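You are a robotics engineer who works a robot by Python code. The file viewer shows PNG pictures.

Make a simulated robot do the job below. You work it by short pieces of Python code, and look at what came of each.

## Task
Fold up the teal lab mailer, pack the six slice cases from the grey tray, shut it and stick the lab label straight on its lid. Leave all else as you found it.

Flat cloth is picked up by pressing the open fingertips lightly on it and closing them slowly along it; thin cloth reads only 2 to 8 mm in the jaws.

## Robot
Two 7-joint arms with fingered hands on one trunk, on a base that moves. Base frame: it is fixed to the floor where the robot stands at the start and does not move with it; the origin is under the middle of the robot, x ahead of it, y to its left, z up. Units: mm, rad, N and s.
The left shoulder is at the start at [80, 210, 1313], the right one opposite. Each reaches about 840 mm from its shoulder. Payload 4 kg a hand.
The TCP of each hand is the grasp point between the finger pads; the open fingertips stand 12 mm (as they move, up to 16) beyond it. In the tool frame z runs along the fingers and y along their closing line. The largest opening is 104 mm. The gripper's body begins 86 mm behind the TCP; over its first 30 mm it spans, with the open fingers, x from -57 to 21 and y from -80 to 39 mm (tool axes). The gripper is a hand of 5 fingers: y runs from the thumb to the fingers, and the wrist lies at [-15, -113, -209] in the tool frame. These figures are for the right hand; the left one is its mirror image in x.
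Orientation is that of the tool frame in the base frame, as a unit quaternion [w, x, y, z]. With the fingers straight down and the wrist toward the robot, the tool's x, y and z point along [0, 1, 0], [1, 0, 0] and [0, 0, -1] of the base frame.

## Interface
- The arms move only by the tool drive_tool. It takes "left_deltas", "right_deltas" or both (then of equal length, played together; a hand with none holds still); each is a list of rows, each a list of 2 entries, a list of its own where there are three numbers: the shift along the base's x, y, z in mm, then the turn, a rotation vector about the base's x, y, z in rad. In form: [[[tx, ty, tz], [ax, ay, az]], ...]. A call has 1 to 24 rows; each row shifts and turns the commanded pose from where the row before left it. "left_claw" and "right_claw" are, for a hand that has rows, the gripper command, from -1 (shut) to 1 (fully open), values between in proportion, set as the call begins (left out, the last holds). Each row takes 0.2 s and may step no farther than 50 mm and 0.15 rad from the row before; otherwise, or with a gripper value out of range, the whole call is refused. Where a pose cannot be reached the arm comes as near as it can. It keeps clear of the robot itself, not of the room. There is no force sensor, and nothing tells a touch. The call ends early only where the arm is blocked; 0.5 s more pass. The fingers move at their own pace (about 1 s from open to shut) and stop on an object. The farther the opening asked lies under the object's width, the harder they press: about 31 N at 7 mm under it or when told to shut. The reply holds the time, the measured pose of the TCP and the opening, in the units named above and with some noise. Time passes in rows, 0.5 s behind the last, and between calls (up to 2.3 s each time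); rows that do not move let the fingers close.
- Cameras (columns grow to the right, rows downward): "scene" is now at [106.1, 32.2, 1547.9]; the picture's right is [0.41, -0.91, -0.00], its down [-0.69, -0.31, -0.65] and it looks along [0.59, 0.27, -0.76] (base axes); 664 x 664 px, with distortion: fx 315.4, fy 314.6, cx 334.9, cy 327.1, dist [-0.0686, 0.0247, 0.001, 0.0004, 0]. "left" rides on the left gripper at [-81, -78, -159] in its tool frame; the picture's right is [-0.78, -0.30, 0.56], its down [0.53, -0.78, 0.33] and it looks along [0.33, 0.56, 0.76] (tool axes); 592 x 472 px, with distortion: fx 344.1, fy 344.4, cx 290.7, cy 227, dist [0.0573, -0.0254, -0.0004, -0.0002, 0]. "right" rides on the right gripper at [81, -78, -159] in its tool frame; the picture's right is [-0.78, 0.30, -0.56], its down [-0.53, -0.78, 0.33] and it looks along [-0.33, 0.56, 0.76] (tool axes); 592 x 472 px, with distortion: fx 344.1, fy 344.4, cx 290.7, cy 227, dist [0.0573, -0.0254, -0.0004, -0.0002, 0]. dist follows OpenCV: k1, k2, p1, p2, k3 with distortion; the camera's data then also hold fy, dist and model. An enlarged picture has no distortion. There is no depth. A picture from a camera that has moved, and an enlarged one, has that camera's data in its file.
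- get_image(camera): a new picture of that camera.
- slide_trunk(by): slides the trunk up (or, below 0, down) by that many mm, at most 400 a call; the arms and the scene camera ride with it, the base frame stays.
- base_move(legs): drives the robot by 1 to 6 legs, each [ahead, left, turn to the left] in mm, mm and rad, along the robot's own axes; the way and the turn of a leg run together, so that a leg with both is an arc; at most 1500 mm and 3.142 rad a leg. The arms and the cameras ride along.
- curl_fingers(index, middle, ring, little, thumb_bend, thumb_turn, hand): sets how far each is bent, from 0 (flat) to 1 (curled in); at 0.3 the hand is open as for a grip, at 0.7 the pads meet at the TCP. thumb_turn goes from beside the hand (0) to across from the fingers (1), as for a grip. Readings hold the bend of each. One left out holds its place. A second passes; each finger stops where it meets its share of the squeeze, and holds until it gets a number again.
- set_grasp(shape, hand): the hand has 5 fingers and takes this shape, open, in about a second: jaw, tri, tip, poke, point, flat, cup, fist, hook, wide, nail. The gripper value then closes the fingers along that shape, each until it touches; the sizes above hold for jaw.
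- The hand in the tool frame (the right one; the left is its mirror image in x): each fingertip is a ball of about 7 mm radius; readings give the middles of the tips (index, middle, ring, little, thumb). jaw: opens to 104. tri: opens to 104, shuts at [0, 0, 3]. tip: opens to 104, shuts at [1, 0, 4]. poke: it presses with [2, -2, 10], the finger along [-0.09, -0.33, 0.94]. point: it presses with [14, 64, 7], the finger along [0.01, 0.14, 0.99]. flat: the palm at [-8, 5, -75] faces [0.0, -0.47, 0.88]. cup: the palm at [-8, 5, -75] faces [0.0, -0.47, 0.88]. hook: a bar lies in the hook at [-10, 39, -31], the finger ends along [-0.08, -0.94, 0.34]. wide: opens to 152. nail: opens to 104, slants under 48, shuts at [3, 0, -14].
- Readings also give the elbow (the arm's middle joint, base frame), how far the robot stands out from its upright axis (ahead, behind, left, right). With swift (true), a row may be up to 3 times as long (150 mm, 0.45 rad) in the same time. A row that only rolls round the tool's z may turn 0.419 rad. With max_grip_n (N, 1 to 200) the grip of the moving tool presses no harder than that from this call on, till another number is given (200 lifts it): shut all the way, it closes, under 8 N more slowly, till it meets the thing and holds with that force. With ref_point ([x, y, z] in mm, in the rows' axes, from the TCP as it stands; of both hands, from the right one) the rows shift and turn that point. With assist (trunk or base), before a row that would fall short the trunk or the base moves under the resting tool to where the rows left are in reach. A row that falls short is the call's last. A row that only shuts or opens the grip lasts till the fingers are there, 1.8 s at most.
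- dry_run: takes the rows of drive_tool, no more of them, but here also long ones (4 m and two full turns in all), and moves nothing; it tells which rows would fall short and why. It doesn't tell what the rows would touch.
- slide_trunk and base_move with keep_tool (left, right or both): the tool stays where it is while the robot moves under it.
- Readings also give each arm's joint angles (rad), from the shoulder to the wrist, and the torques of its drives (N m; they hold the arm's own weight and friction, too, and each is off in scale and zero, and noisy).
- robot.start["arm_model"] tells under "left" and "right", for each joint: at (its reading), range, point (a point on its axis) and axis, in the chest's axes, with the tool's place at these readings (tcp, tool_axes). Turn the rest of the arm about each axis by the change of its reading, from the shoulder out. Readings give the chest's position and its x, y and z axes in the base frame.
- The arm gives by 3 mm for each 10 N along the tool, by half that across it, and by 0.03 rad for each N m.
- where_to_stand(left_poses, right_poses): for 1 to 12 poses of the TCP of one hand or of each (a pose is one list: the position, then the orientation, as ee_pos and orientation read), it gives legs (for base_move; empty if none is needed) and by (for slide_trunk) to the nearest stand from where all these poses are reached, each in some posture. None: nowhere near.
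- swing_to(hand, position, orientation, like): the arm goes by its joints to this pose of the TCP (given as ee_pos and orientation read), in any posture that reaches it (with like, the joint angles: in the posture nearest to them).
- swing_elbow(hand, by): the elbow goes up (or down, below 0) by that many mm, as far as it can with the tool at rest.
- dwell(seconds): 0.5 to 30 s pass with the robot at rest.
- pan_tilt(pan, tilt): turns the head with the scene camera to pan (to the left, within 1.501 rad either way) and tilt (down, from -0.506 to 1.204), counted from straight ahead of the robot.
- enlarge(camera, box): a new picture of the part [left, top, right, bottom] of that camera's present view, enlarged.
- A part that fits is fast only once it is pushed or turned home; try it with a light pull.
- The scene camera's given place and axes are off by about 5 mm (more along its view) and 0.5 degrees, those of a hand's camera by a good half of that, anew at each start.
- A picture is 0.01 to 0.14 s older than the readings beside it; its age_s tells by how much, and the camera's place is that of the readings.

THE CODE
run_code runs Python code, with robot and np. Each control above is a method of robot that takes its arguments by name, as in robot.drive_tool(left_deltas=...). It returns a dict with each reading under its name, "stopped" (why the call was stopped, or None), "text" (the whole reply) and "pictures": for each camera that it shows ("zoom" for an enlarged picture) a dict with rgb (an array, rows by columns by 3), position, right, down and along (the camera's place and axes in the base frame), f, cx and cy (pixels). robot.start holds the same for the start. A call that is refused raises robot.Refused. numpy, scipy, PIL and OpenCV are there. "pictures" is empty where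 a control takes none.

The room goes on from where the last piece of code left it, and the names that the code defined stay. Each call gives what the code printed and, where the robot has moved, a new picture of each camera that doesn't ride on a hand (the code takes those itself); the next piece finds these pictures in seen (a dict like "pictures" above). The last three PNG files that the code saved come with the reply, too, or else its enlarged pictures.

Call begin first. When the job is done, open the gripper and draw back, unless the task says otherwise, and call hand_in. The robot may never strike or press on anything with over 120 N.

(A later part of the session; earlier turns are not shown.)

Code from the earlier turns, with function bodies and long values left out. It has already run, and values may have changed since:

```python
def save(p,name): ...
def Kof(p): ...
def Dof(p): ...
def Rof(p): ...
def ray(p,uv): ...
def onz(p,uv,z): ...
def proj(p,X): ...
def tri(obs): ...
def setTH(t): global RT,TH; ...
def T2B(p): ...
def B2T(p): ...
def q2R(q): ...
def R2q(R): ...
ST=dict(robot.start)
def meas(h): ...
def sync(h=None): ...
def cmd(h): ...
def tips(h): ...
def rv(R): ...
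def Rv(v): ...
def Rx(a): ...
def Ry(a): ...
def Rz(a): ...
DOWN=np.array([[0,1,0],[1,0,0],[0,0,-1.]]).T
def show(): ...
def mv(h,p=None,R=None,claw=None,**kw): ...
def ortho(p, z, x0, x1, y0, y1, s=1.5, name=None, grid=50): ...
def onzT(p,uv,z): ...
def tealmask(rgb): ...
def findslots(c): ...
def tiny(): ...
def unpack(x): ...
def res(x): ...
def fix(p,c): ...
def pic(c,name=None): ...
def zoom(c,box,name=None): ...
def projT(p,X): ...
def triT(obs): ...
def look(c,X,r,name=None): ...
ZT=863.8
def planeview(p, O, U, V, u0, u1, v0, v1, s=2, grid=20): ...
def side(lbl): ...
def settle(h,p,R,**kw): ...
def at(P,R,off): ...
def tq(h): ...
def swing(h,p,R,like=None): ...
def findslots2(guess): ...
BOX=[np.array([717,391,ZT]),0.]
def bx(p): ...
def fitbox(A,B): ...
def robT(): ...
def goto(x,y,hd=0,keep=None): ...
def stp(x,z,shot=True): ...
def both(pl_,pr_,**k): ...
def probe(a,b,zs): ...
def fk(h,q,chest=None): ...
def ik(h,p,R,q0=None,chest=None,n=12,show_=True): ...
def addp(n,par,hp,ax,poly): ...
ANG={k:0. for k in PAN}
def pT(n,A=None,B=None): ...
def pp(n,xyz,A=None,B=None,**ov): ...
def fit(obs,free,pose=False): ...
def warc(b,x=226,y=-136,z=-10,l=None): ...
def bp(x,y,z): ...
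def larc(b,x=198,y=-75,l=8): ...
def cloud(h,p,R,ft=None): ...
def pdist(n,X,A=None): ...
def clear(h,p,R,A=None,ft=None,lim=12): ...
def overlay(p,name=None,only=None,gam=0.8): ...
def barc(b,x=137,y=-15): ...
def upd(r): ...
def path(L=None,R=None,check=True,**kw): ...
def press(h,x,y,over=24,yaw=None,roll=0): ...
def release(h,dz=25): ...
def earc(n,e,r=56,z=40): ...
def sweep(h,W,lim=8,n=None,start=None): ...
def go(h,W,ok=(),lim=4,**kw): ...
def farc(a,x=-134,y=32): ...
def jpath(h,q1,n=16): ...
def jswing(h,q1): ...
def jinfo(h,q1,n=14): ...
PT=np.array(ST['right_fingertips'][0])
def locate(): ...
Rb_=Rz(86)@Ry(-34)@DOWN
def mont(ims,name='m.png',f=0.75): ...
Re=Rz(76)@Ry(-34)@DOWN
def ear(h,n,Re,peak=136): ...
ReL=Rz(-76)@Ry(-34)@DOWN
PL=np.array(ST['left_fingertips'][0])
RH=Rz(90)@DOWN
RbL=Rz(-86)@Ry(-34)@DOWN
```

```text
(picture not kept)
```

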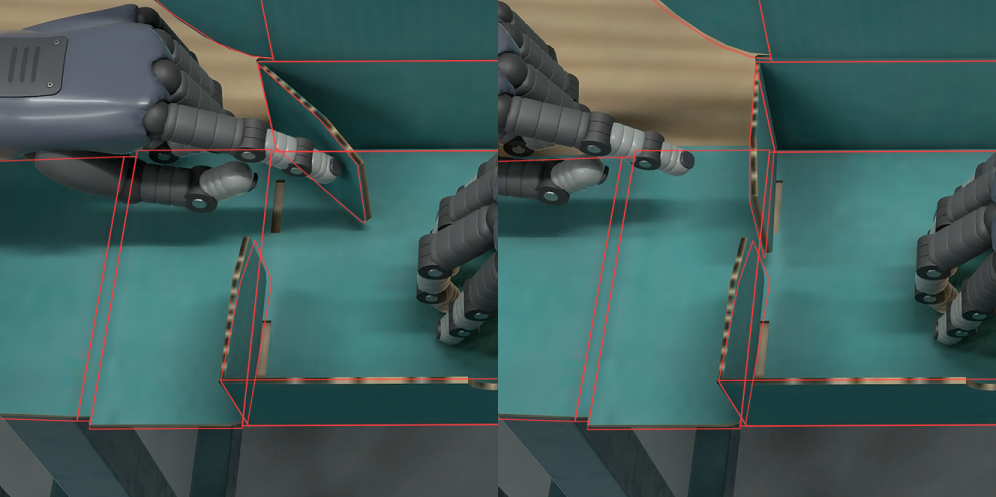

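```python
ANG.update(FL=91,BL=92)
go('left',[(at([550,640,960],RbL,PL),RbL),(at([470,650,975],ReL,PL),ReL)])
release('right',12);goto(-40,400,keep='both');sync();press('right',-20,-35,over=24);locate()
RsL=Rz(-35)@Ry(-33)@DOWN
def sarc(n,a,x=-66,r=57):
    s=1 if n[1]=='L' else -1
    return pp(n,[x,s*(119+r),-9],A=dict(ANG,**{n:a}))
for a,x in[(-15,-66),(0,-66),(20,-64),(45,-50),(90,-40)]:
    P=sarc('SL',a,x);print(a,P.round(),clear('left',at(P,RsL,PL),RsL,dict(ANG,SL=max(a,0))));ik('left',at(P,RsL,PL),RsL,n=1)
```

```text
robot (array([-42.012, 403.947]), 0.0010000000000000009) [610.0, 270.0, 567.0, 406.0]
right press [[510.8, 416.4, 869.1], [526.0, 415.6, 870.8], [516.1, 298.5, 869.1]]
[1, 3]
box [537.2 396.  863.8] -0.23 res 0.2
-15 [472. 568. 839.] {'SL:i': -7, 'ML:i': 1, 'IL:i': 7, 'IL:m': 7, 'IL:r': 3, 'IL:l': 3}
left cost 0.10 err 0.0 [-1.04 -0.21  1.33  1.52  1.4  -0.92 -1.42] elbow [-15. 656. 927.]
0 [472. 572. 854.] {'SL:i': -8, 'ML:i': 3, 'IL:i': 9, 'IL:m': 11, 'IL:r': 8, 'IL:l': 10}
left cost 0.11 err 0.0 [-1.06 -0.21  1.37  1.57  1.37 -0.95 -1.37] elbow [-14. 657. 927.]
20 [474. 572. 874.] {'SL:i': -7, 'ML:i': -2, 'IL:i': 2, 'IL:m': 5, 'IL:r': 1, 'IL:l': 1, 'IL:palm': 11, 'table:i': 7}
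left cost 0.12 err 0.0 [-1.11 -0.21  1.43  1.62  1.33 -0.98 -1.29] elbow [-11. 658. 927.]
45 [488. 562. 897.] {'SL:i': -8, 'ML:i': -8, 'IL:i': -8, 'IL:m': 2}
left cost 0.57 err 0.0 [ 1.1   0.04 -0.66  1.66  1.14 -1.14 -1.25] elbow [ 22. 610. 919.]
90 [498. 524. 920.] {'FL:i': 3, 'SL:i': -1, 'ML:i': 3, 'IL:i': 5}
left cost 0.47 err 0.0 [ 1.18  0.04 -0.88  1.74  1.05 -1.04 -1.09] elbow [ 21. 616. 920.]
at 752 s; pictures: scene, t.png
```

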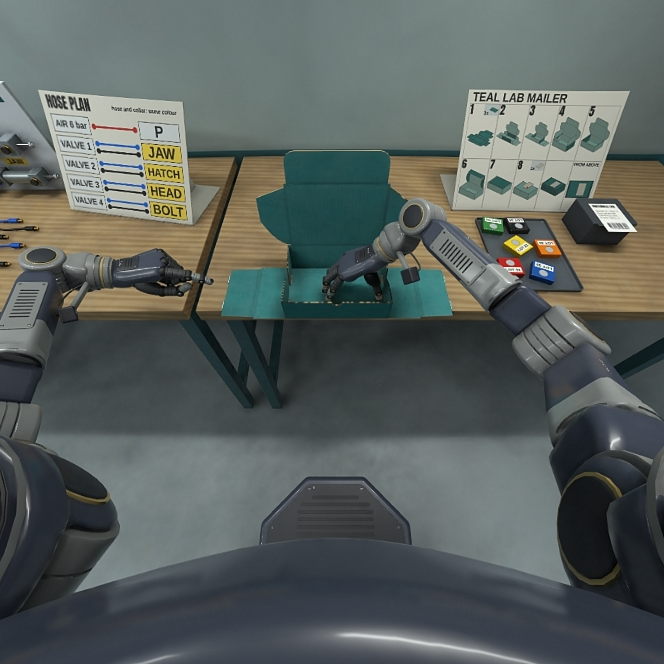

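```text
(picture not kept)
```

```python
RsL=Rz(-43)@Ry(-35)@DOWN
P0=sarc('SL',-20,-66)
print(clear('left',at(P0,RsL,PL),RsL),ik('left',at(P0,RsL,PL),RsL,n=1))
go('left',[(at([420,640,930],RsL,PL),RsL),(at([425,600,838],RsL,PL),RsL)],step=25);sync('left')
go('left',[(at([450,578,834],RsL,PL),RsL),(at([470,570,834],RsL,PL),RsL)],ok=('SL:i','ML:i','IL:'),step=10);show();print(tips('left').round())
path(L=[(at(sarc('SL',a,-66),RsL,PL),RsL) for a in(-10,0,10,20,32)],step=7,quiet=True)
ANG['SL']=38;a_=overlay(look('scene',bx([0,170,40]),150));b_=overlay(pic('left'));mont([a_,b_])
```

```text
left cost 0.32 err 0.0 [ 1.26  0.12 -0.82  1.37  1.36 -1.2  -1.57] elbow [ 28. 634. 920.]
{'SL:i': -7, 'ML:i': -1, 'IL:i': 4, 'IL:m': 1, 'IL:r': -6, 'IL:l': -8, 'IL:palm': 5} [ 1.264  0.119 -0.816  1.37   1.363 -1.195 -1.573]
left pos [441.  615.9 798.5] err [-0.3  1.  -0.1] rot err [ 0.004 -0.003 -0.002] w 0.2 q [ 1.41  0.14 -0.97  1.37  1.39 -1.19 -1.58]
right pos [514.5 356.4 872. ] err [ 0.2 -1.  22. ] rot err [ 0.091 -0.026  0.004] w 94.6 q [ 0.36  1.06 -1.18  0.98  1.52 -1.26 -1.17]
[[469. 570. 835.]
 [420. 650. 843.]
 [426. 664. 843.]
 [432. 674. 848.]
 [436. 596. 838.]]
at 763 s; pictures: scene, m.png
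```

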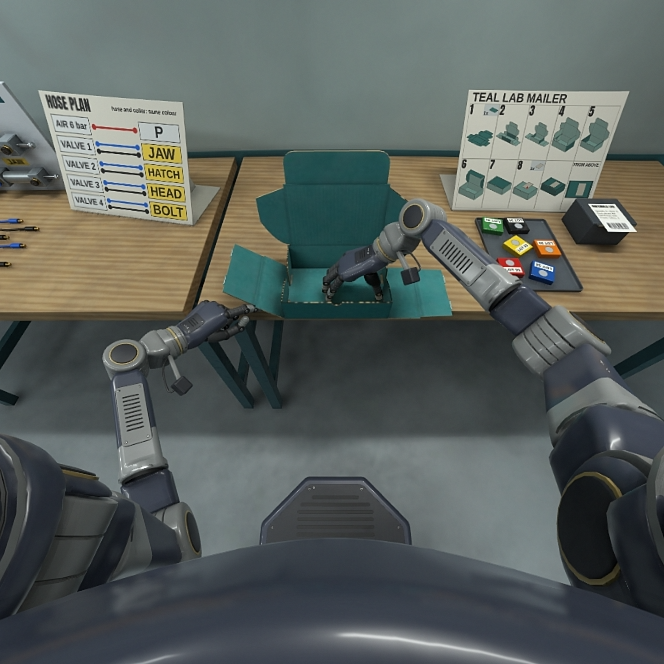

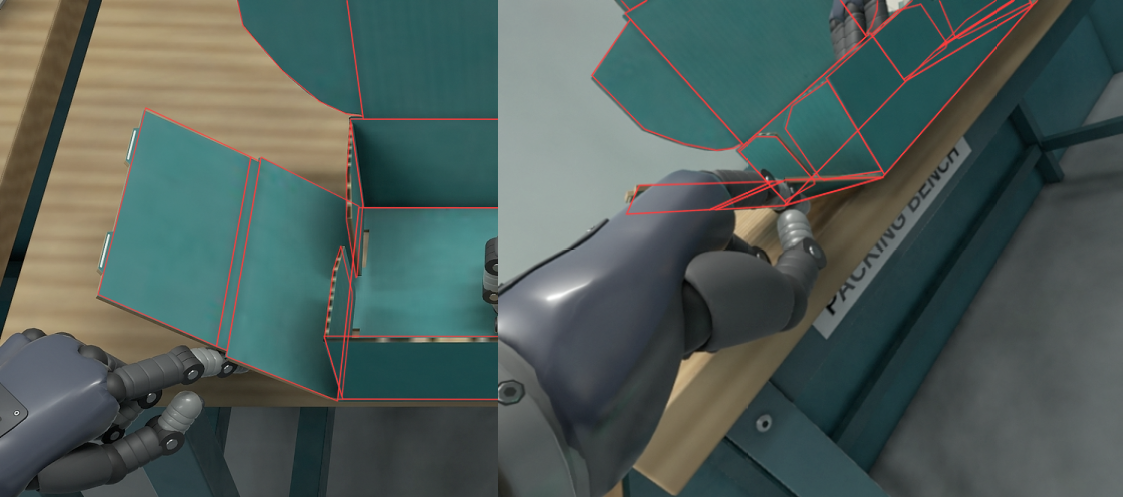

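```python
R2L=Rz(-55)@Ry(-38)@DOWN
path(L=[(at(sarc('SL',45,-60),RsL,PL),RsL),(at(sarc('SL',60,-50),R2L,PL),R2L),(at(sarc('SL',75,-35),R2L,PL),R2L),(at(sarc('SL',90,-30),R2L,PL),R2L)],step=7,quiet=True)
print(tips('left')[0],sarc('SL',90,-30),tq('left'))
ANG['SL']=90;a_=overlay(look('scene',bx([0,120,60]),140))
path(L=[(at(sarc('SL',a,-30),R2L,PL),R2L) for a in(75,60,45)],step=10,quiet=True)
ANG['SL']=60;zs=look('scene',bx([0,120,60]),140);mont([a_,overlay(zs)],f=1)
```

```text
[507.81  524.832 920.234] [507.708 524.092 919.6  ] [-1.12  7.21  2.35  6.49  1.33  0.26  0.22]
at 772 s; pictures: scene, m.png
```

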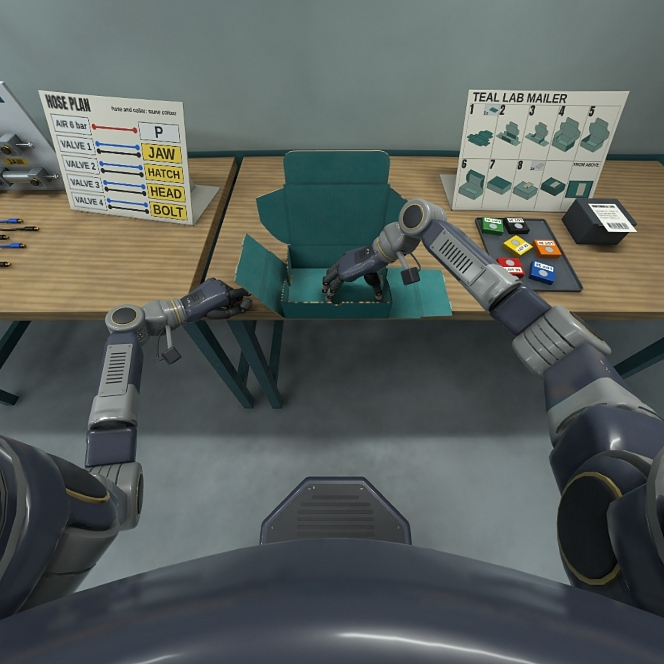

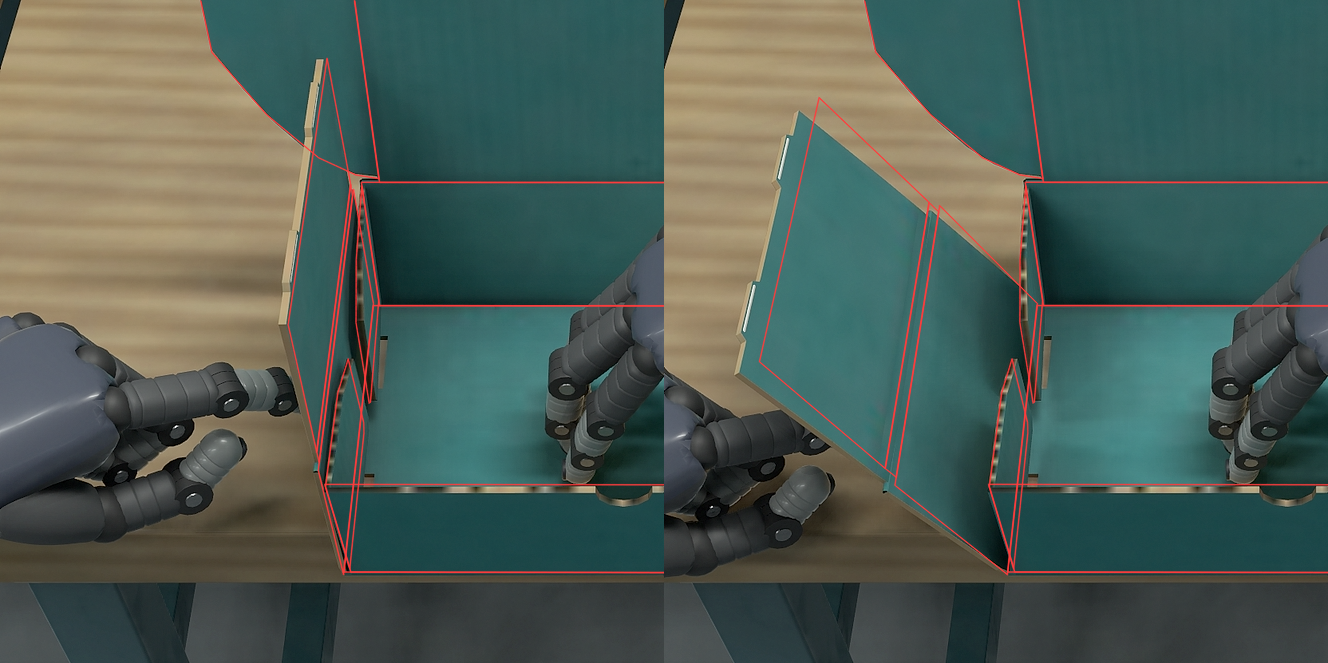

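```python
ANG['SL']=55;ANG['F']=83
go('left',[(at(sarc('SL',25,-50,r=70),R2L,PL),R2L),(at([470,660,925],R2L,PL),R2L),(at([480,690,990],R2L,PL),R2L)],ok=('SL:i','ML:i','IL:'),step=20)
release('right',12);goto(60,405,keep='both');sync()
mv('right',bp(-15,-52,895),Rz(90)@DOWN,claw=0.25,quiet=True);press('right',-15,-52,over=22);print(clear('right',*meas('right')))
upd(robot.set_grasp(shape='jaw',hand='left'));mv('left',claw=0.17,quiet=True);sync('left');locate()
FT=np.array(ST['left_fingertips']);print(FT)
def RH_(h,t): return Rz(BOX[1]+(-90 if h=='left' else 90))@Ry(-t)@DOWN
def yz(h,y,z,x=-10): return bx([x,y*(1 if h=='left' else -1),z-1.2])
def fpose(h,y,z,t,which='f'):
    ft=np.array(ST[h+'_fingertips']);off=ft[1] if which=='f' else ft[4];off=np.array([0,off[1],off[2]])
    R=RH_(h,t);return at(yz(h,y,z),R,off),R
def iarc(S,rel,r=50,h='left'):
    k='L' if h=='left' else 'R';s=1 if h=='left' else -1
    A=dict(ANG,**{'S'+k:S,'M'+k:rel/2,'I'+k:rel/2})
    P=(pp('I'+k,[0,s*(197+r),-9],A=A)-BOX[0])@Rz(BOX[1]);return abs(P[1]),P[2]+1.2,A
for S,rel,t in[(42,0,40),(60,5,38),(80,20,36),(90,35,35),(90,60,33),(90,90,30)]:
    y,z,A=iarc(S,rel);p,R=fpose('left',y,z,t);print(S,rel,round(y),round(z),clear('left',p,R,A,lim=10),((p+R@FT[4]-BOX[0])).round())
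```

```text
robot (array([ 62.261, 398.404]), -0.0010000000000000009) [515.0, 270.0, 584.0, 444.0]
right press [[514.4, 382.9, 870.4], [531.8, 382.2, 871.7], [520.1, 305.7, 872.2]]
{'base:i': -1, 'base:m': 0, 'base:r': 4, 'base:t': 1, 'FR:t': 2, 'table:i': 2}
[1]
[[ -5.9  36.9   4.3]
 [ 11.3  36.4   3.9]
 [ 28.1  39.6   0.2]
 [ 43.1  39.8 -11. ]
 [  0.2 -36.3   3.2]]
42 0 220 79 {'IL:i': -9, 'IL:m': -6, 'IL:r': -9, 'IL:l': -7} [ -9. 276.  32.]
60 5 187 109 {'IL:i': -4, 'IL:m': -8, 'IL:r': -8, 'IL:l': 0} [ -9. 245.  64.]
80 20 132 128 {'IL:i': 0, 'IL:m': 0, 'IL:r': 1, 'IL:l': 9} [ -9. 191.  84.]
90 35 96 124 {'IL:i': 0, 'IL:m': 0, 'IL:r': 3} [ -9. 156.  81.]
90 60 77 110 {'IL:i': 0, 'IL:m': 0, 'IL:r': 4} [ -9. 138.  70.]
90 90 64 85 {'FL:t': 4, 'SL:t': 0, 'IL:i': 0, 'IL:m': 0, 'IL:r': 5} [ -9. 128.  48.]
at 787 s; pictures: scene, t.png
```

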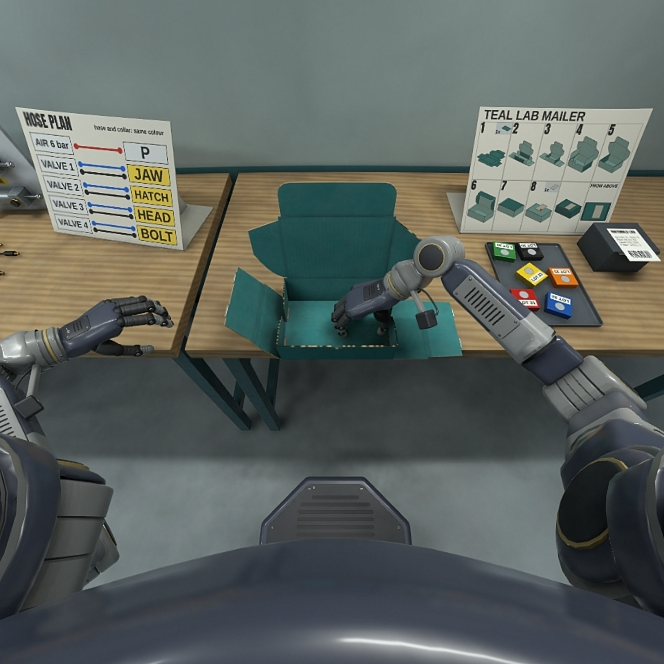

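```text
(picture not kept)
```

```python
W=[]
for S,rel,t in[(42,0,58),(55,0,56),(68,10,48),(80,20,40),(90,35,35),(90,60,33),(90,90,30)]:
    y,z,A=iarc(S,rel,r=52);p,R=fpose('left',y,z,t);W.append((p,R));print(S,rel,round(y),round(z),clear('left',p,R,A,lim=6))
go('left',[(W[0][0]+[0,40,15],W[0][1])],step=25);sync('left')
path(L=W[:5],step=8,quiet=True)
ANG.update(SL=90,ML=17,IL=18);a_=overlay(look('scene',bx([0,90,60]),140))
path(L=W[5:],step=7,quiet=True);show();print(tips('left').round()-BOX[0].round(),tq('left'))
ANG.update(SL=90,ML=45,IL=45);b_=overlay(look('scene',bx([0,90,60]),140));mont([a_,b_],f=1)
overlay(pic('left'),'l.png');
```

```text
42 0 222 80 {'IL:i': -5, 'IL:m': -9, 'IL:r': -7, 'IL:l': 0}
55 0 201 101 {'IL:i': -2, 'IL:m': -6, 'IL:r': -4, 'IL:l': 2}
68 10 167 122 {'IL:i': 0, 'IL:m': -2, 'IL:r': 0}
80 20 131 130 {'IL:i': 0, 'IL:m': 0, 'IL:r': 1}
90 35 95 125 {'IL:i': 0, 'IL:m': 0, 'IL:r': 3}
90 60 75 111 {'IL:i': 0, 'IL:m': 0, 'IL:r': 4}
90 90 62 85 {'FL:t': 2, 'SL:t': -2, 'IL:i': 0, 'IL:m': 0, 'IL:r': 5}
left pos [525.7 491.7 931.7] err [-1.9 -0.2 -1.2] rot err [0.003 0.006 0.   ] w 60.1 q [ 0.95  0.99 -1.46  1.36  2.13 -1.21 -1.44]
right pos [520.  342.9 875.2] err [-2.  -0.2 23.2] rot err [ 0.069 -0.012  0.003] w 65.3 q [ 0.65  0.9  -1.31  1.48  1.36 -1.3  -0.92]
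[[-18.  62.  83.]
 [  0.  62.  82.]
 [ 16.  63.  87.]
 [ 32.  67.  97.]
 [-11. 127.  46.]] [-1.01  9.39  4.03  3.78  0.81  0.17  0.15]
at 797 s; pictures: scene, m.png, l.png
```

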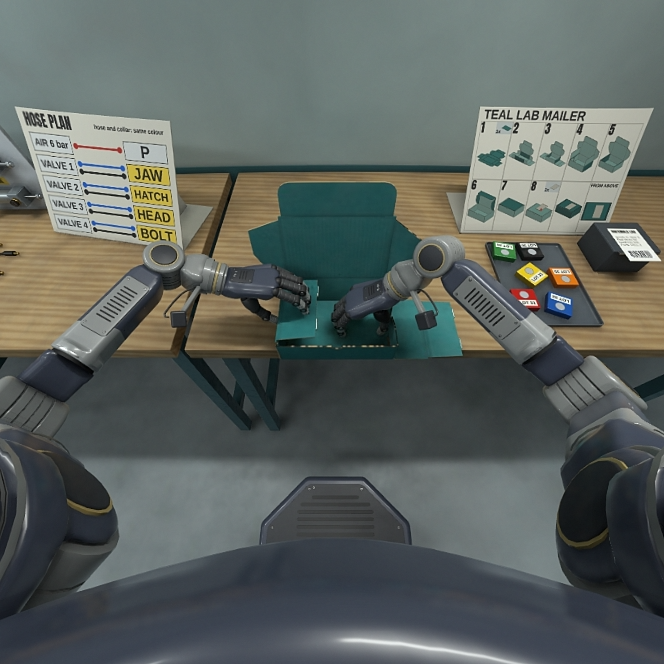

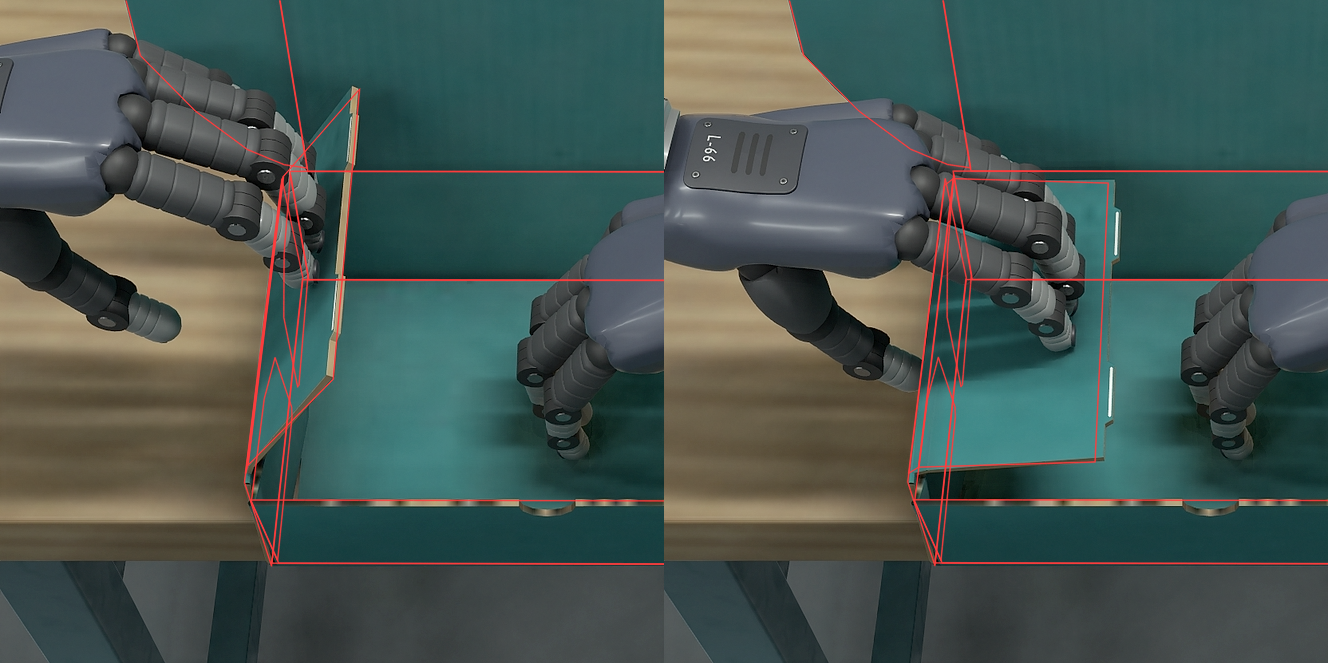

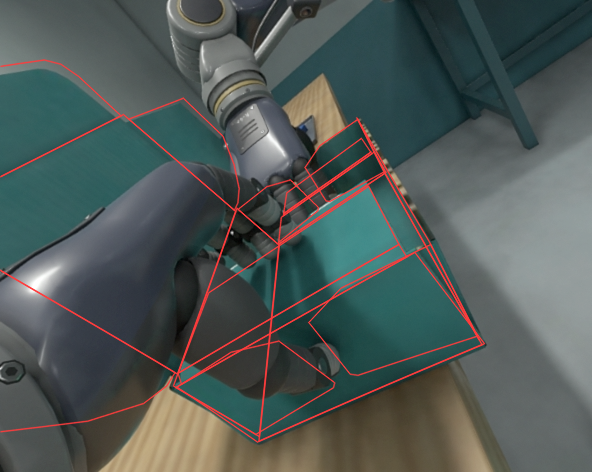

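```python
def rollstep(h,claw,t,zt,yt=128.5,**kw):
    half=36.5+26*(claw-0.17);R=RH_(h,t)
    p=at(yz(h,yt,zt),R,[0,-half,3])
    mv(h,p,R,quiet=True,step=6,astep=0.07,check=False);mv(h,claw=claw,quiet=True,check=False,**kw)
    T=(tips(h)-BOX[0])@Rz(BOX[1]);print(claw,'mid',T[1].round(1),'thumb',T[4].round(1),'w',ST[h+'_gripper_width'])
for a in[(0.03,17,46),(-0.15,3,42),(-0.35,-3,38)]: rollstep('left',*a)
ANG.update(ML=72,IL=72);a_=overlay(look('scene',bx([0,90,40]),110))
for a in[(-0.52,-3,34)]: rollstep('left',*a)
ANG.update(ML=80,IL=80);b_=overlay(look('scene',bx([0,90,40]),110));mont([a_,b_],f=1)
look('right',bx([0,105,20]),100,'r.png');
```

```text
0.03 mid [ 0.2 61.2 63.9] thumb [-10.2 128.5  44.6] w 54.5
-0.15 mid [-0.1 72.  40.7] thumb [-11.6 127.9  41. ] w 42.3
-0.35 mid [ 0.3 80.2 30.9] thumb [ -9.4 128.8  36.6] w 35.9
-0.52 mid [ 1.  92.8 29.5] thumb [-10.6 127.3  31.4] w 25.7
at 806 s; pictures: scene, m.png, r.png
```

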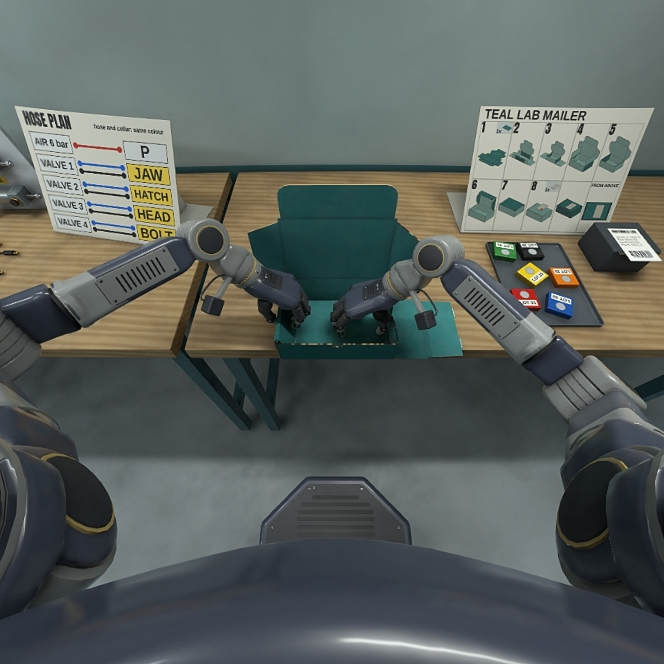

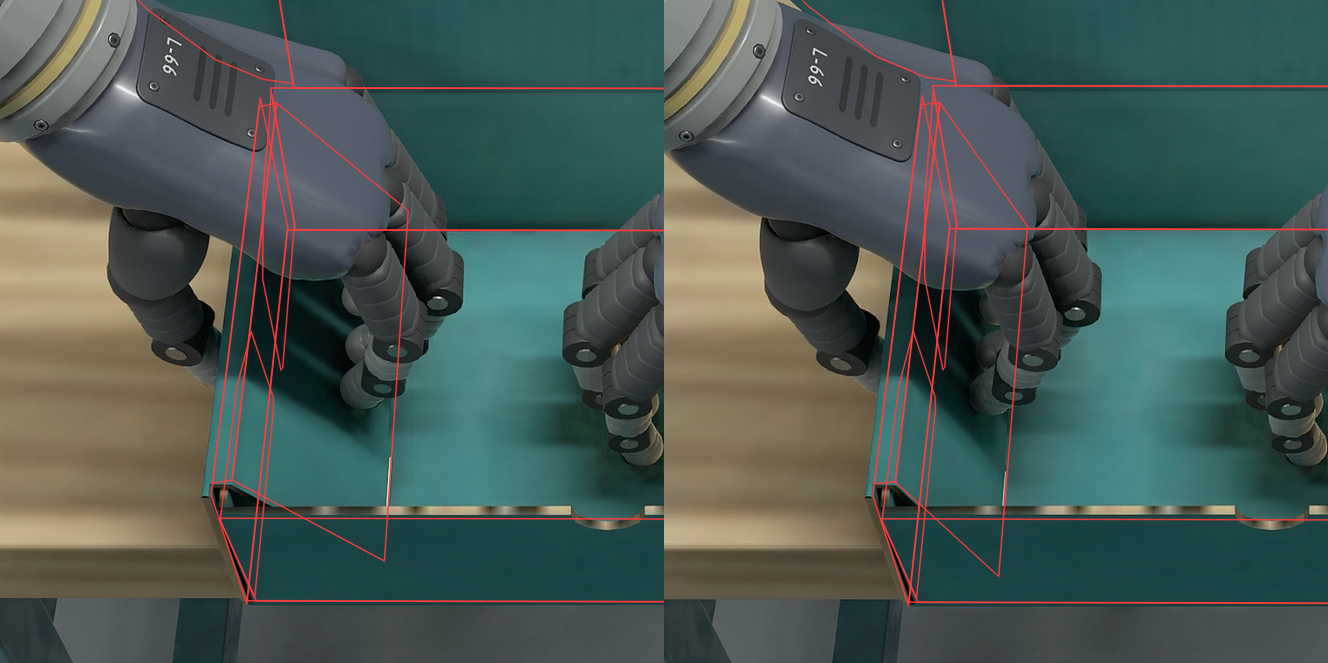

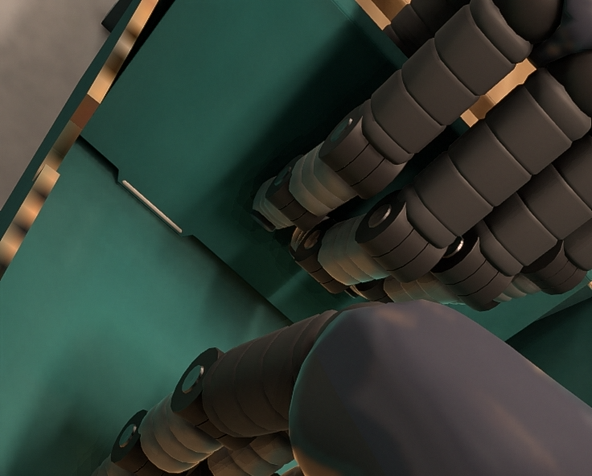

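```python
rollstep('left',-0.66,-2,31,yt=128)
a_=look('right',bx([-35,105,5]),60)['rgb']
rollstep('left',-0.8,0,29,yt=127.5)
b_=look('right',bx([-35,105,5]),60)['rgb']
mv('left',claw=-1,quiet=True,check=False,max_grip_n=20)
T=(tips('left')-BOX[0]);print(T.round(1),ST['left_gripper_width']);show()
c_=look('right',bx([-35,105,5]),60)['rgb'];mont([a_,b_,c_],f=0.6)
ANG.update(ML=90,IL=90);overlay(look('scene',bx([0,90,40]),110),'s.png');
```

```text
-0.66 mid [ 1.7 93.7 27.7] thumb [ -9.7 125.2  29.4] w 20.9
-0.8 mid [  0.2 102.5  28.6] thumb [-10.1 125.8  30.2] w 18.0
[[-14.9 107.6  26.8]
 [  1.6 107.3  27.5]
 [ 17.  105.8  30.7]
 [ 32.2 105.4  42.3]
 [ -9.5 126.6  29.9]] 12.8
left pos [527.7 515.6 893.7] err [ 0.1  3.4 -0.9] rot err [ 0.004 -0.001  0.001] w 12.8 q [ 0.81  1.26 -1.65  1.48  1.82 -1.09 -1.05]
right pos [521.8 345.8 874.6] err [-0.2  2.7 22.6] rot err [ 0.068 -0.014  0.001] w 64.2 q [ 0.65  0.9  -1.31  1.48  1.36 -1.3  -0.92]
at 810 s; pictures: scene, m.png, s.png
```

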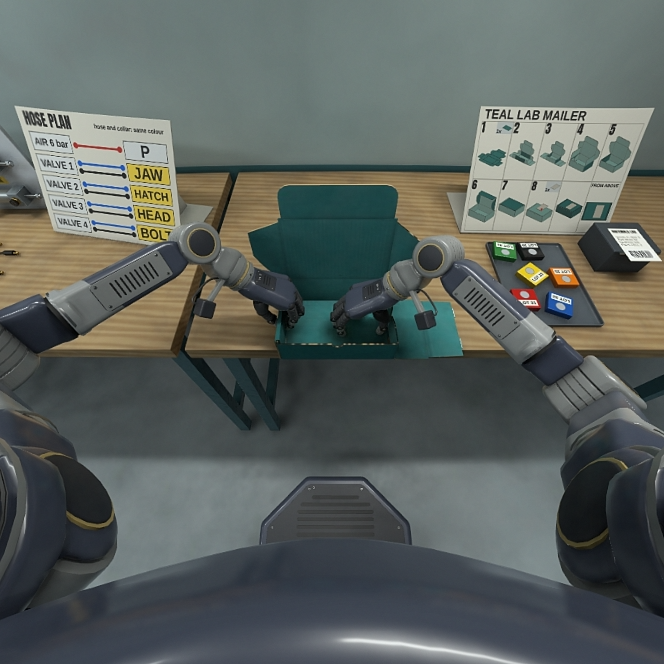

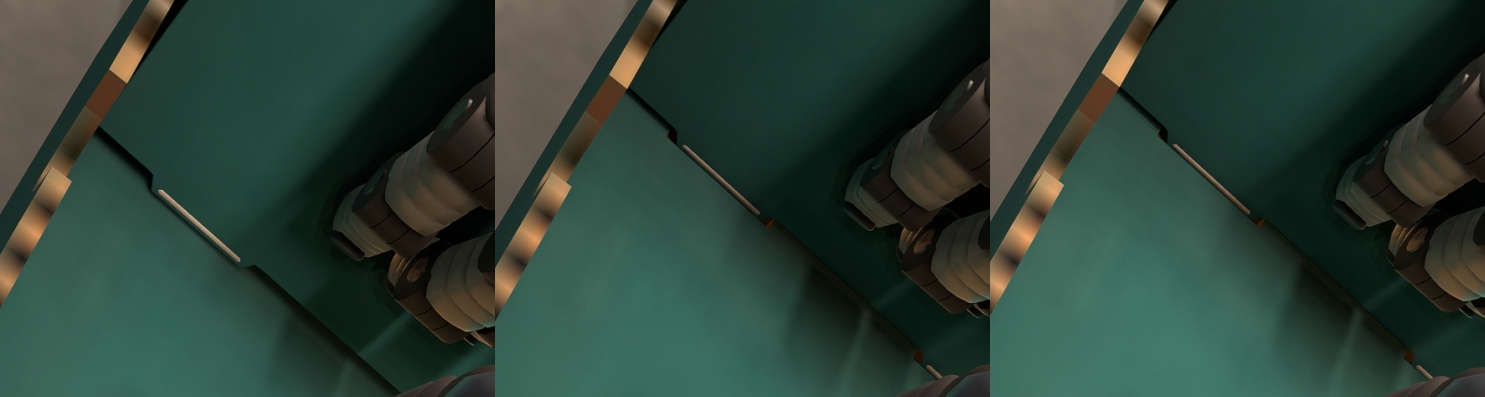

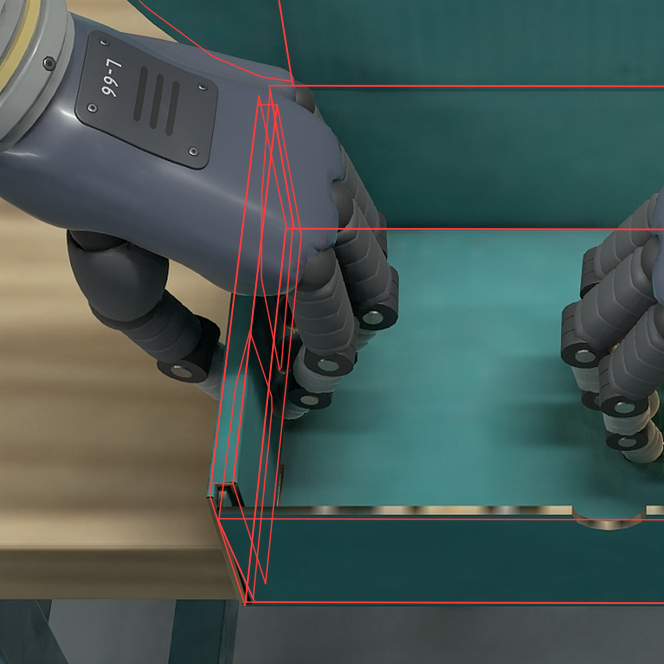

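```python
mv('left',cmd('left')[0]+[0,2,-5],None,quiet=True,check=False,step=2)
a_=look('right',bx([-35,112,3]),40)['rgb']
mv('left',claw=-0.7,quiet=True,check=False,max_grip_n=200)
mv('left',claw=-0.5,quiet=True,check=False)
mv('left',claw=-0.2,quiet=True,check=False)
b_=look('right',bx([-35,112,3]),40)['rgb'];mont([a_,b_],f=0.7);print(ST['left_gripper_width'])
overlay(look('scene',bx([0,90,40]),110),'s.png');
```

```text
39.8
at 815 s; pictures: scene, m.png, s.png
```

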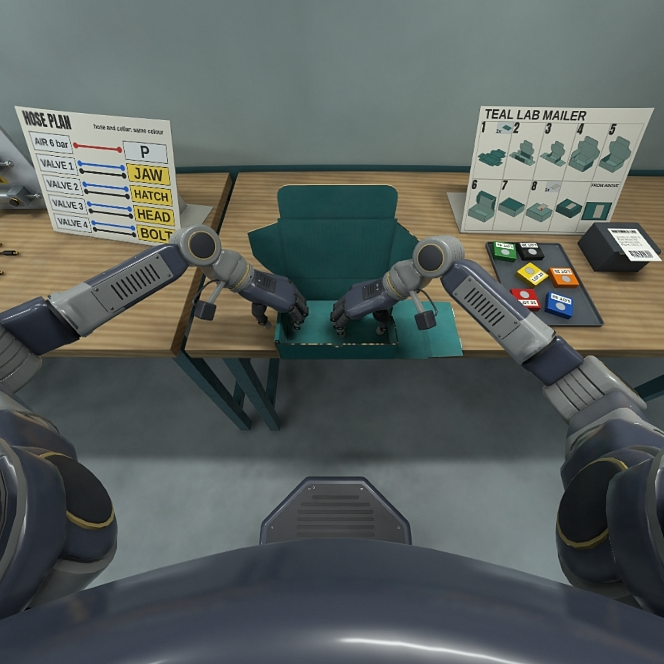

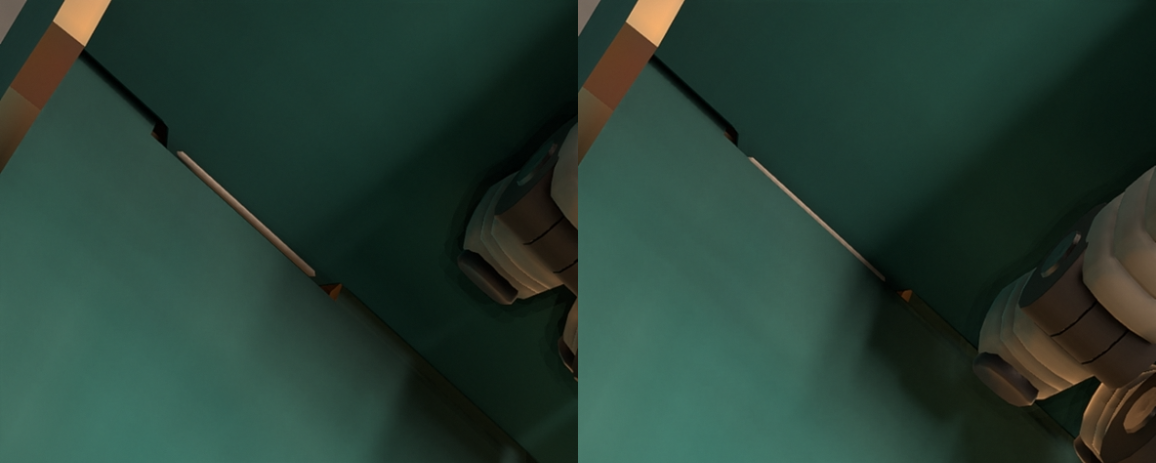

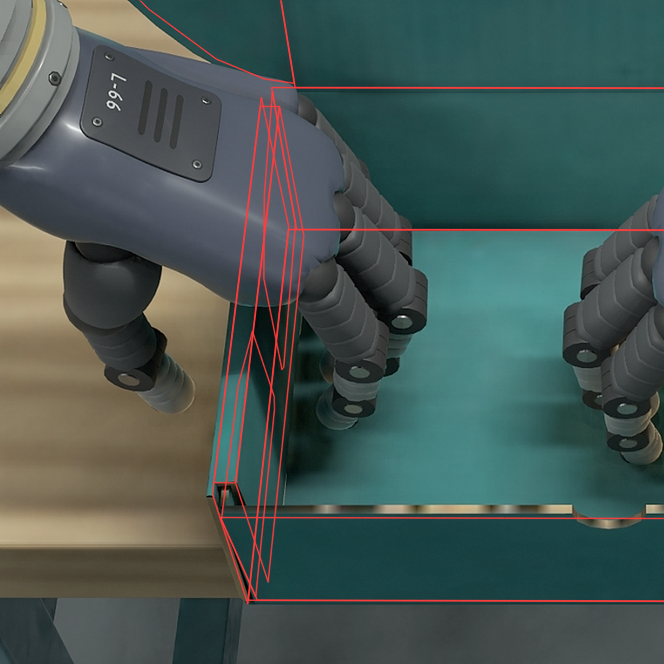

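```python
ANG.update(F=87,B=87,FL=90,BL=90)
mv('left',yz('left',116,32),RH_('left',0),quiet=True,check=False)
mv('left',claw=-1,quiet=True,check=False,max_grip_n=20)
release('right')
mv('left',cmd('left')[0]+[0,0,-7],None,quiet=True,check=False,step=3);print(ST['left_gripper_width'],tips('left')[[1,4]]-BOX[0])
go('right',[(bp(-25,-52,975),None),(bp(-50,-180,1000),Rz(70)@Ry(-10)@DOWN)],ok=('FR:t',))
upd(robot.set_grasp(shape='point',hand='right'));PT=np.array(ST['right_fingertips'][0])
locate();zs=look('scene',bx([70,-110,120]),130);overlay(zs,'s.png')
Rw=Rz(50)@Ry(-25)@DOWN
def wpt(w,l,b=86): 
    A=dict(ANG,WR=w,lid=l,B=b);return pp('WR',[224,-158,9],A=A),A
for w,l in[(55,0),(40,0),(20,-10),(0,-15),(-22,-18)]:
    P,A=wpt(w,l);print(P.round(),clear('right',at(P,Rw,PT),Rw,A));
ik('right',at(wpt(55,0)[0],Rw,PT),Rw,n=1);
```

```text
5.7 [[  3.644 106.032  27.369]
 [ -8.391 124.567  25.876]]
[3]
[ 578.  267. 1013.] {'WR:i': -4}
[ 585.  255. 1012.] {'WR:i': -1}
[ 612.  244. 1014.] {'WR:i': 0}
[ 634.  238. 1009.] {'WR:i': 0}
[ 656.  238. 1000.] {'WR:i': 0}
right cost 0.16 err 0.0 [ 1.14  0.57 -0.94  1.81  1.3  -1.32 -0.74] elbow [191.  47. 960.]
at 824 s; pictures: scene, t.png, s.png
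```

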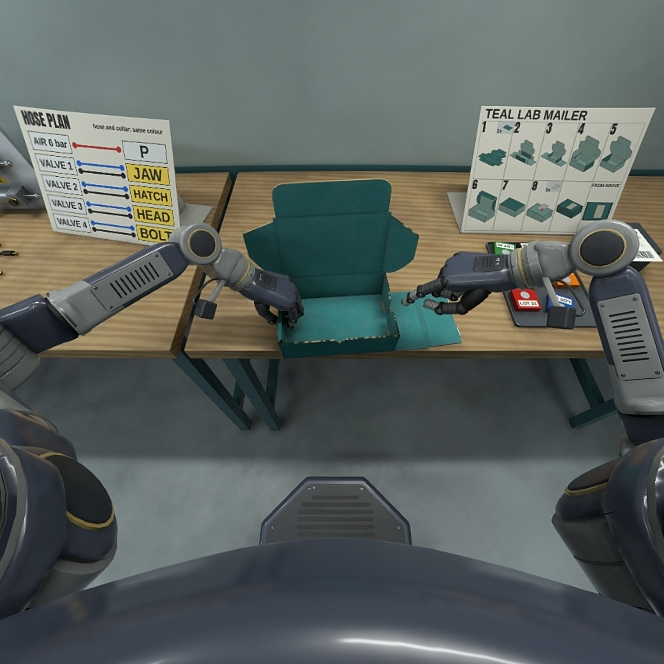

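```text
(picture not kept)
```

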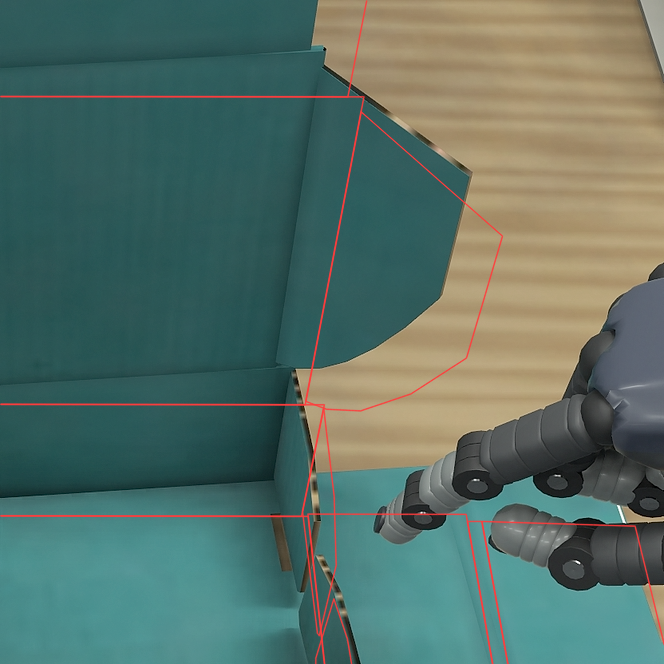

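```python
z2=look('scene',bx([0,-40,30]),200,'s.png')
fit([(zs,'base',(56,-111.7),(278,515)),(zs,'B',1,(295,368)),(zs,'lid',1,(323,48)),(zs,'WR',5,(471,174)),(zs,'WR',4,(442,295)),(zs,'B',0,(274,481))],['lid','WR'],pose=True)
overlay(z2,'s.png');
```

```text
{'lid': np.float64(-2.0), 'WR': np.float64(39.5)} [542.9 393.9 863.8] 7.6 res [-0.6  0.5  0.2 -0.5 -0.4  0.9  0.1 -1.3 -0.4  1.1  1.1 -0.7]
at 824 s; pictures: s.png
```

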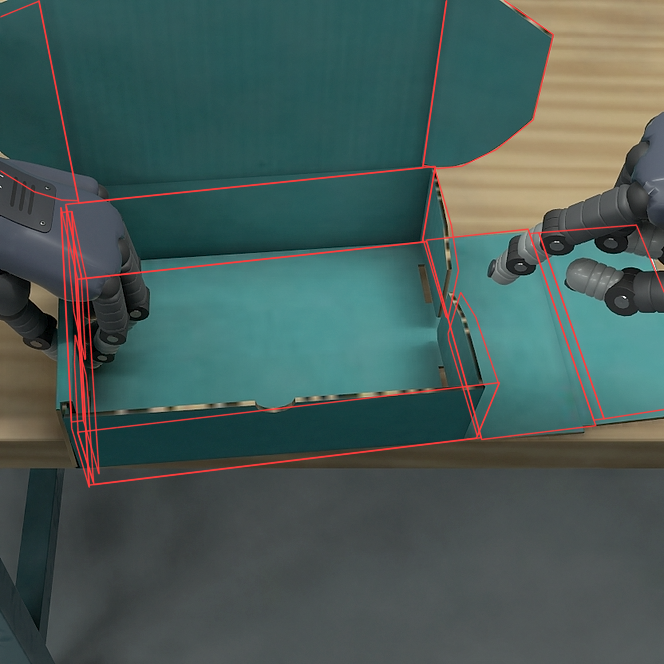

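```python
fit([(z2,'base',(56,-111.7),(422,264)),(z2,'B',1,(433,167)),(z2,'WR',5,(552,36)),(z2,'WR',4,(533,119)),(z2,'F',(-147.7,11),(256,404)),(z2,'F',(-147.7,-11),(294,402)),(z2,'F',1,(486,386)),(z2,'F',0,(471,436)),(z2,'F',3,(76,468)),(z2,'SR',1,(584,430)),(z2,'IR',1,(690,413))][:10],['lid','WR','F','B'],pose=True)
overlay(z2,'s.png');
```

```text
{'lid': np.float64(-3.0), 'WR': np.float64(37.2), 'F': np.float64(84.7), 'B': np.float64(88.1)} [548.7 398.5 863.8] 5.1 res [-1.4  0.6  0.9 -0.5  0.6 -0.6 -0.4  0.7  0.2  0.1  1.3 -0.5  0.1  0.2 -4.6  0.9  2.9 -0.   0.3 -0.2]
at 824 s; pictures: s.png
```

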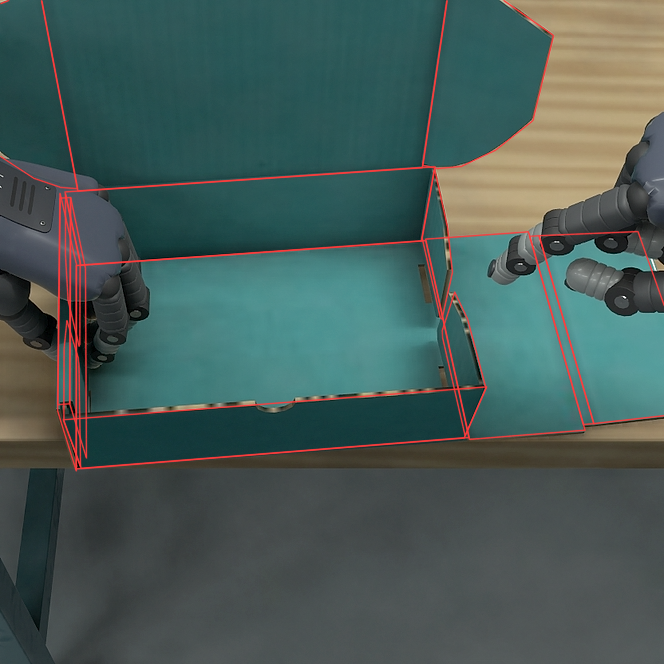

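```python
ANG['F']=86
mv('left',claw=-0.2,quiet=True,check=False,max_grip_n=200)
p,R=meas('left');mv('left',p+[0,0,75],R,quiet=True,step=15);sync('left')
RLh=RH_('left',0)
mv('left',bp(-15,20,975),RLh,claw=1,quiet=True)
go('left',[(bp(-15,-15,910),RLh)]);press('left',-15,-15,over=25);locate()
Rw=Rz(52)@Ry(-25)@DOWN
go('right',[(at(wpt(60,0)[0]+[-15,-20,0],Rw,PT),Rw)]);sync('right')
path(R=[(at(wpt(w,l)[0],Rw,PT),Rw) for w,l in[(50,-3),(35,-6),(20,-12),(0,-16),(-20,-19)]],step=7,quiet=True)
print(tips('right')[0],wpt(-20,-19)[0],tq('right'))
ANG.update(WR=-20,lid=-19,B=86);a_=overlay(look('scene',bx([70,-90,120]),170))
path(R=[(at(wpt(w,l)[0],Rw,PT),Rw) for w,l in[(0,-10),(30,-3),(45,0)]],step=12,quiet=True)
ANG.update(WR=8,lid=-5,B=87);zs=look('scene',bx([70,-90,120]),170);mont([a_,overlay(zs)],f=1)
```

```text
left press [[537.2, 321.4, 869.9], [552.4, 324.2, 872.1], [531.9, 439.9, 870.2]]
[3]
[679.546 247.54  998.067] [ 681.524  251.534 1000.307] [-0.72 12.4   3.59  3.49  0.82  1.02  0.06]
at 843 s; pictures: scene, t.png, m.png
```

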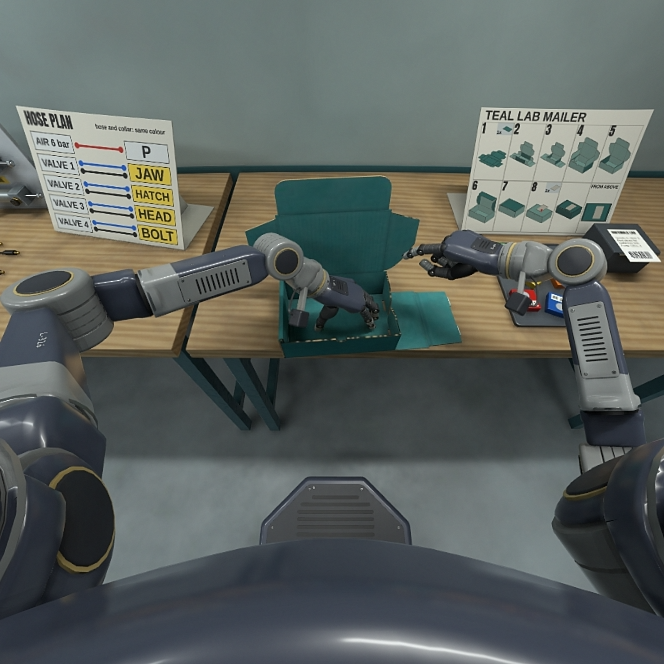

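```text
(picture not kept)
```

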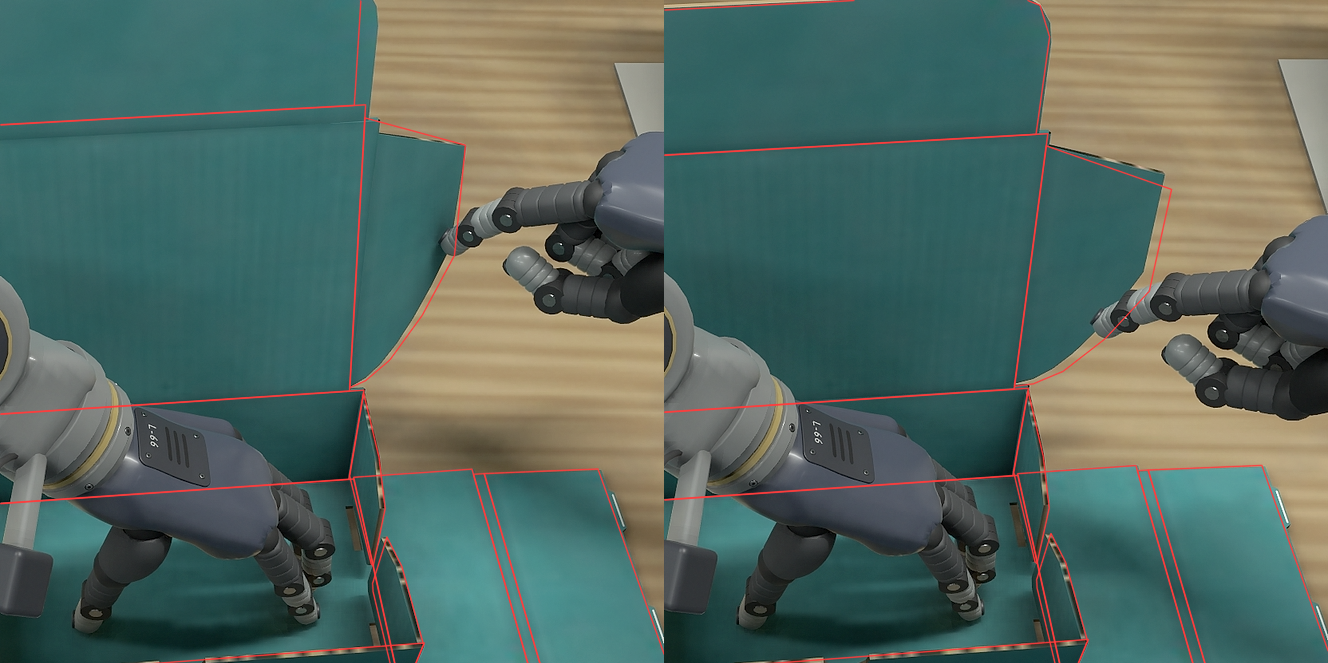

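```python
ANG.update(WR=-2,lid=-5,B=87)
go('right',[(at([540,170,1010],Rw,PT),Rw)])
release('left',12)
RL=Ry(6)@Rz(-87)@DOWN
path(L=[(bp(-45,-10,886),RL),([464,388,886],RL)],step=8,quiet=True)
mv('left',[505,440,900],Rz(-90)@DOWN,claw=0.25,quiet=True)
goto(-40,392,keep='both');sync()
BOX[0]=np.array([531,398,ZT]);BOX[1]=0
press('left',-12,48,over=22);print(clear('left',*meas('left')))
z2=look('scene',bx([0,-40,30]),200);overlay(z2,'s.png');
```

```text
robot (array([-42.807, 394.621]), 0.0) [608.0, 270.0, 424.0, 499.0]
left press [[513.0, 406.1, 871.9], [529.7, 406.4, 872.0], [517.8, 483.1, 871.9]]
{'base:i': 1, 'base:m': 1, 'base:r': 4, 'base:t': 1, 'FL:t': 9, 'ML:t': 7, 'IL:t': 6, 'table:t': 4}
at 858 s; pictures: scene, s.png
```

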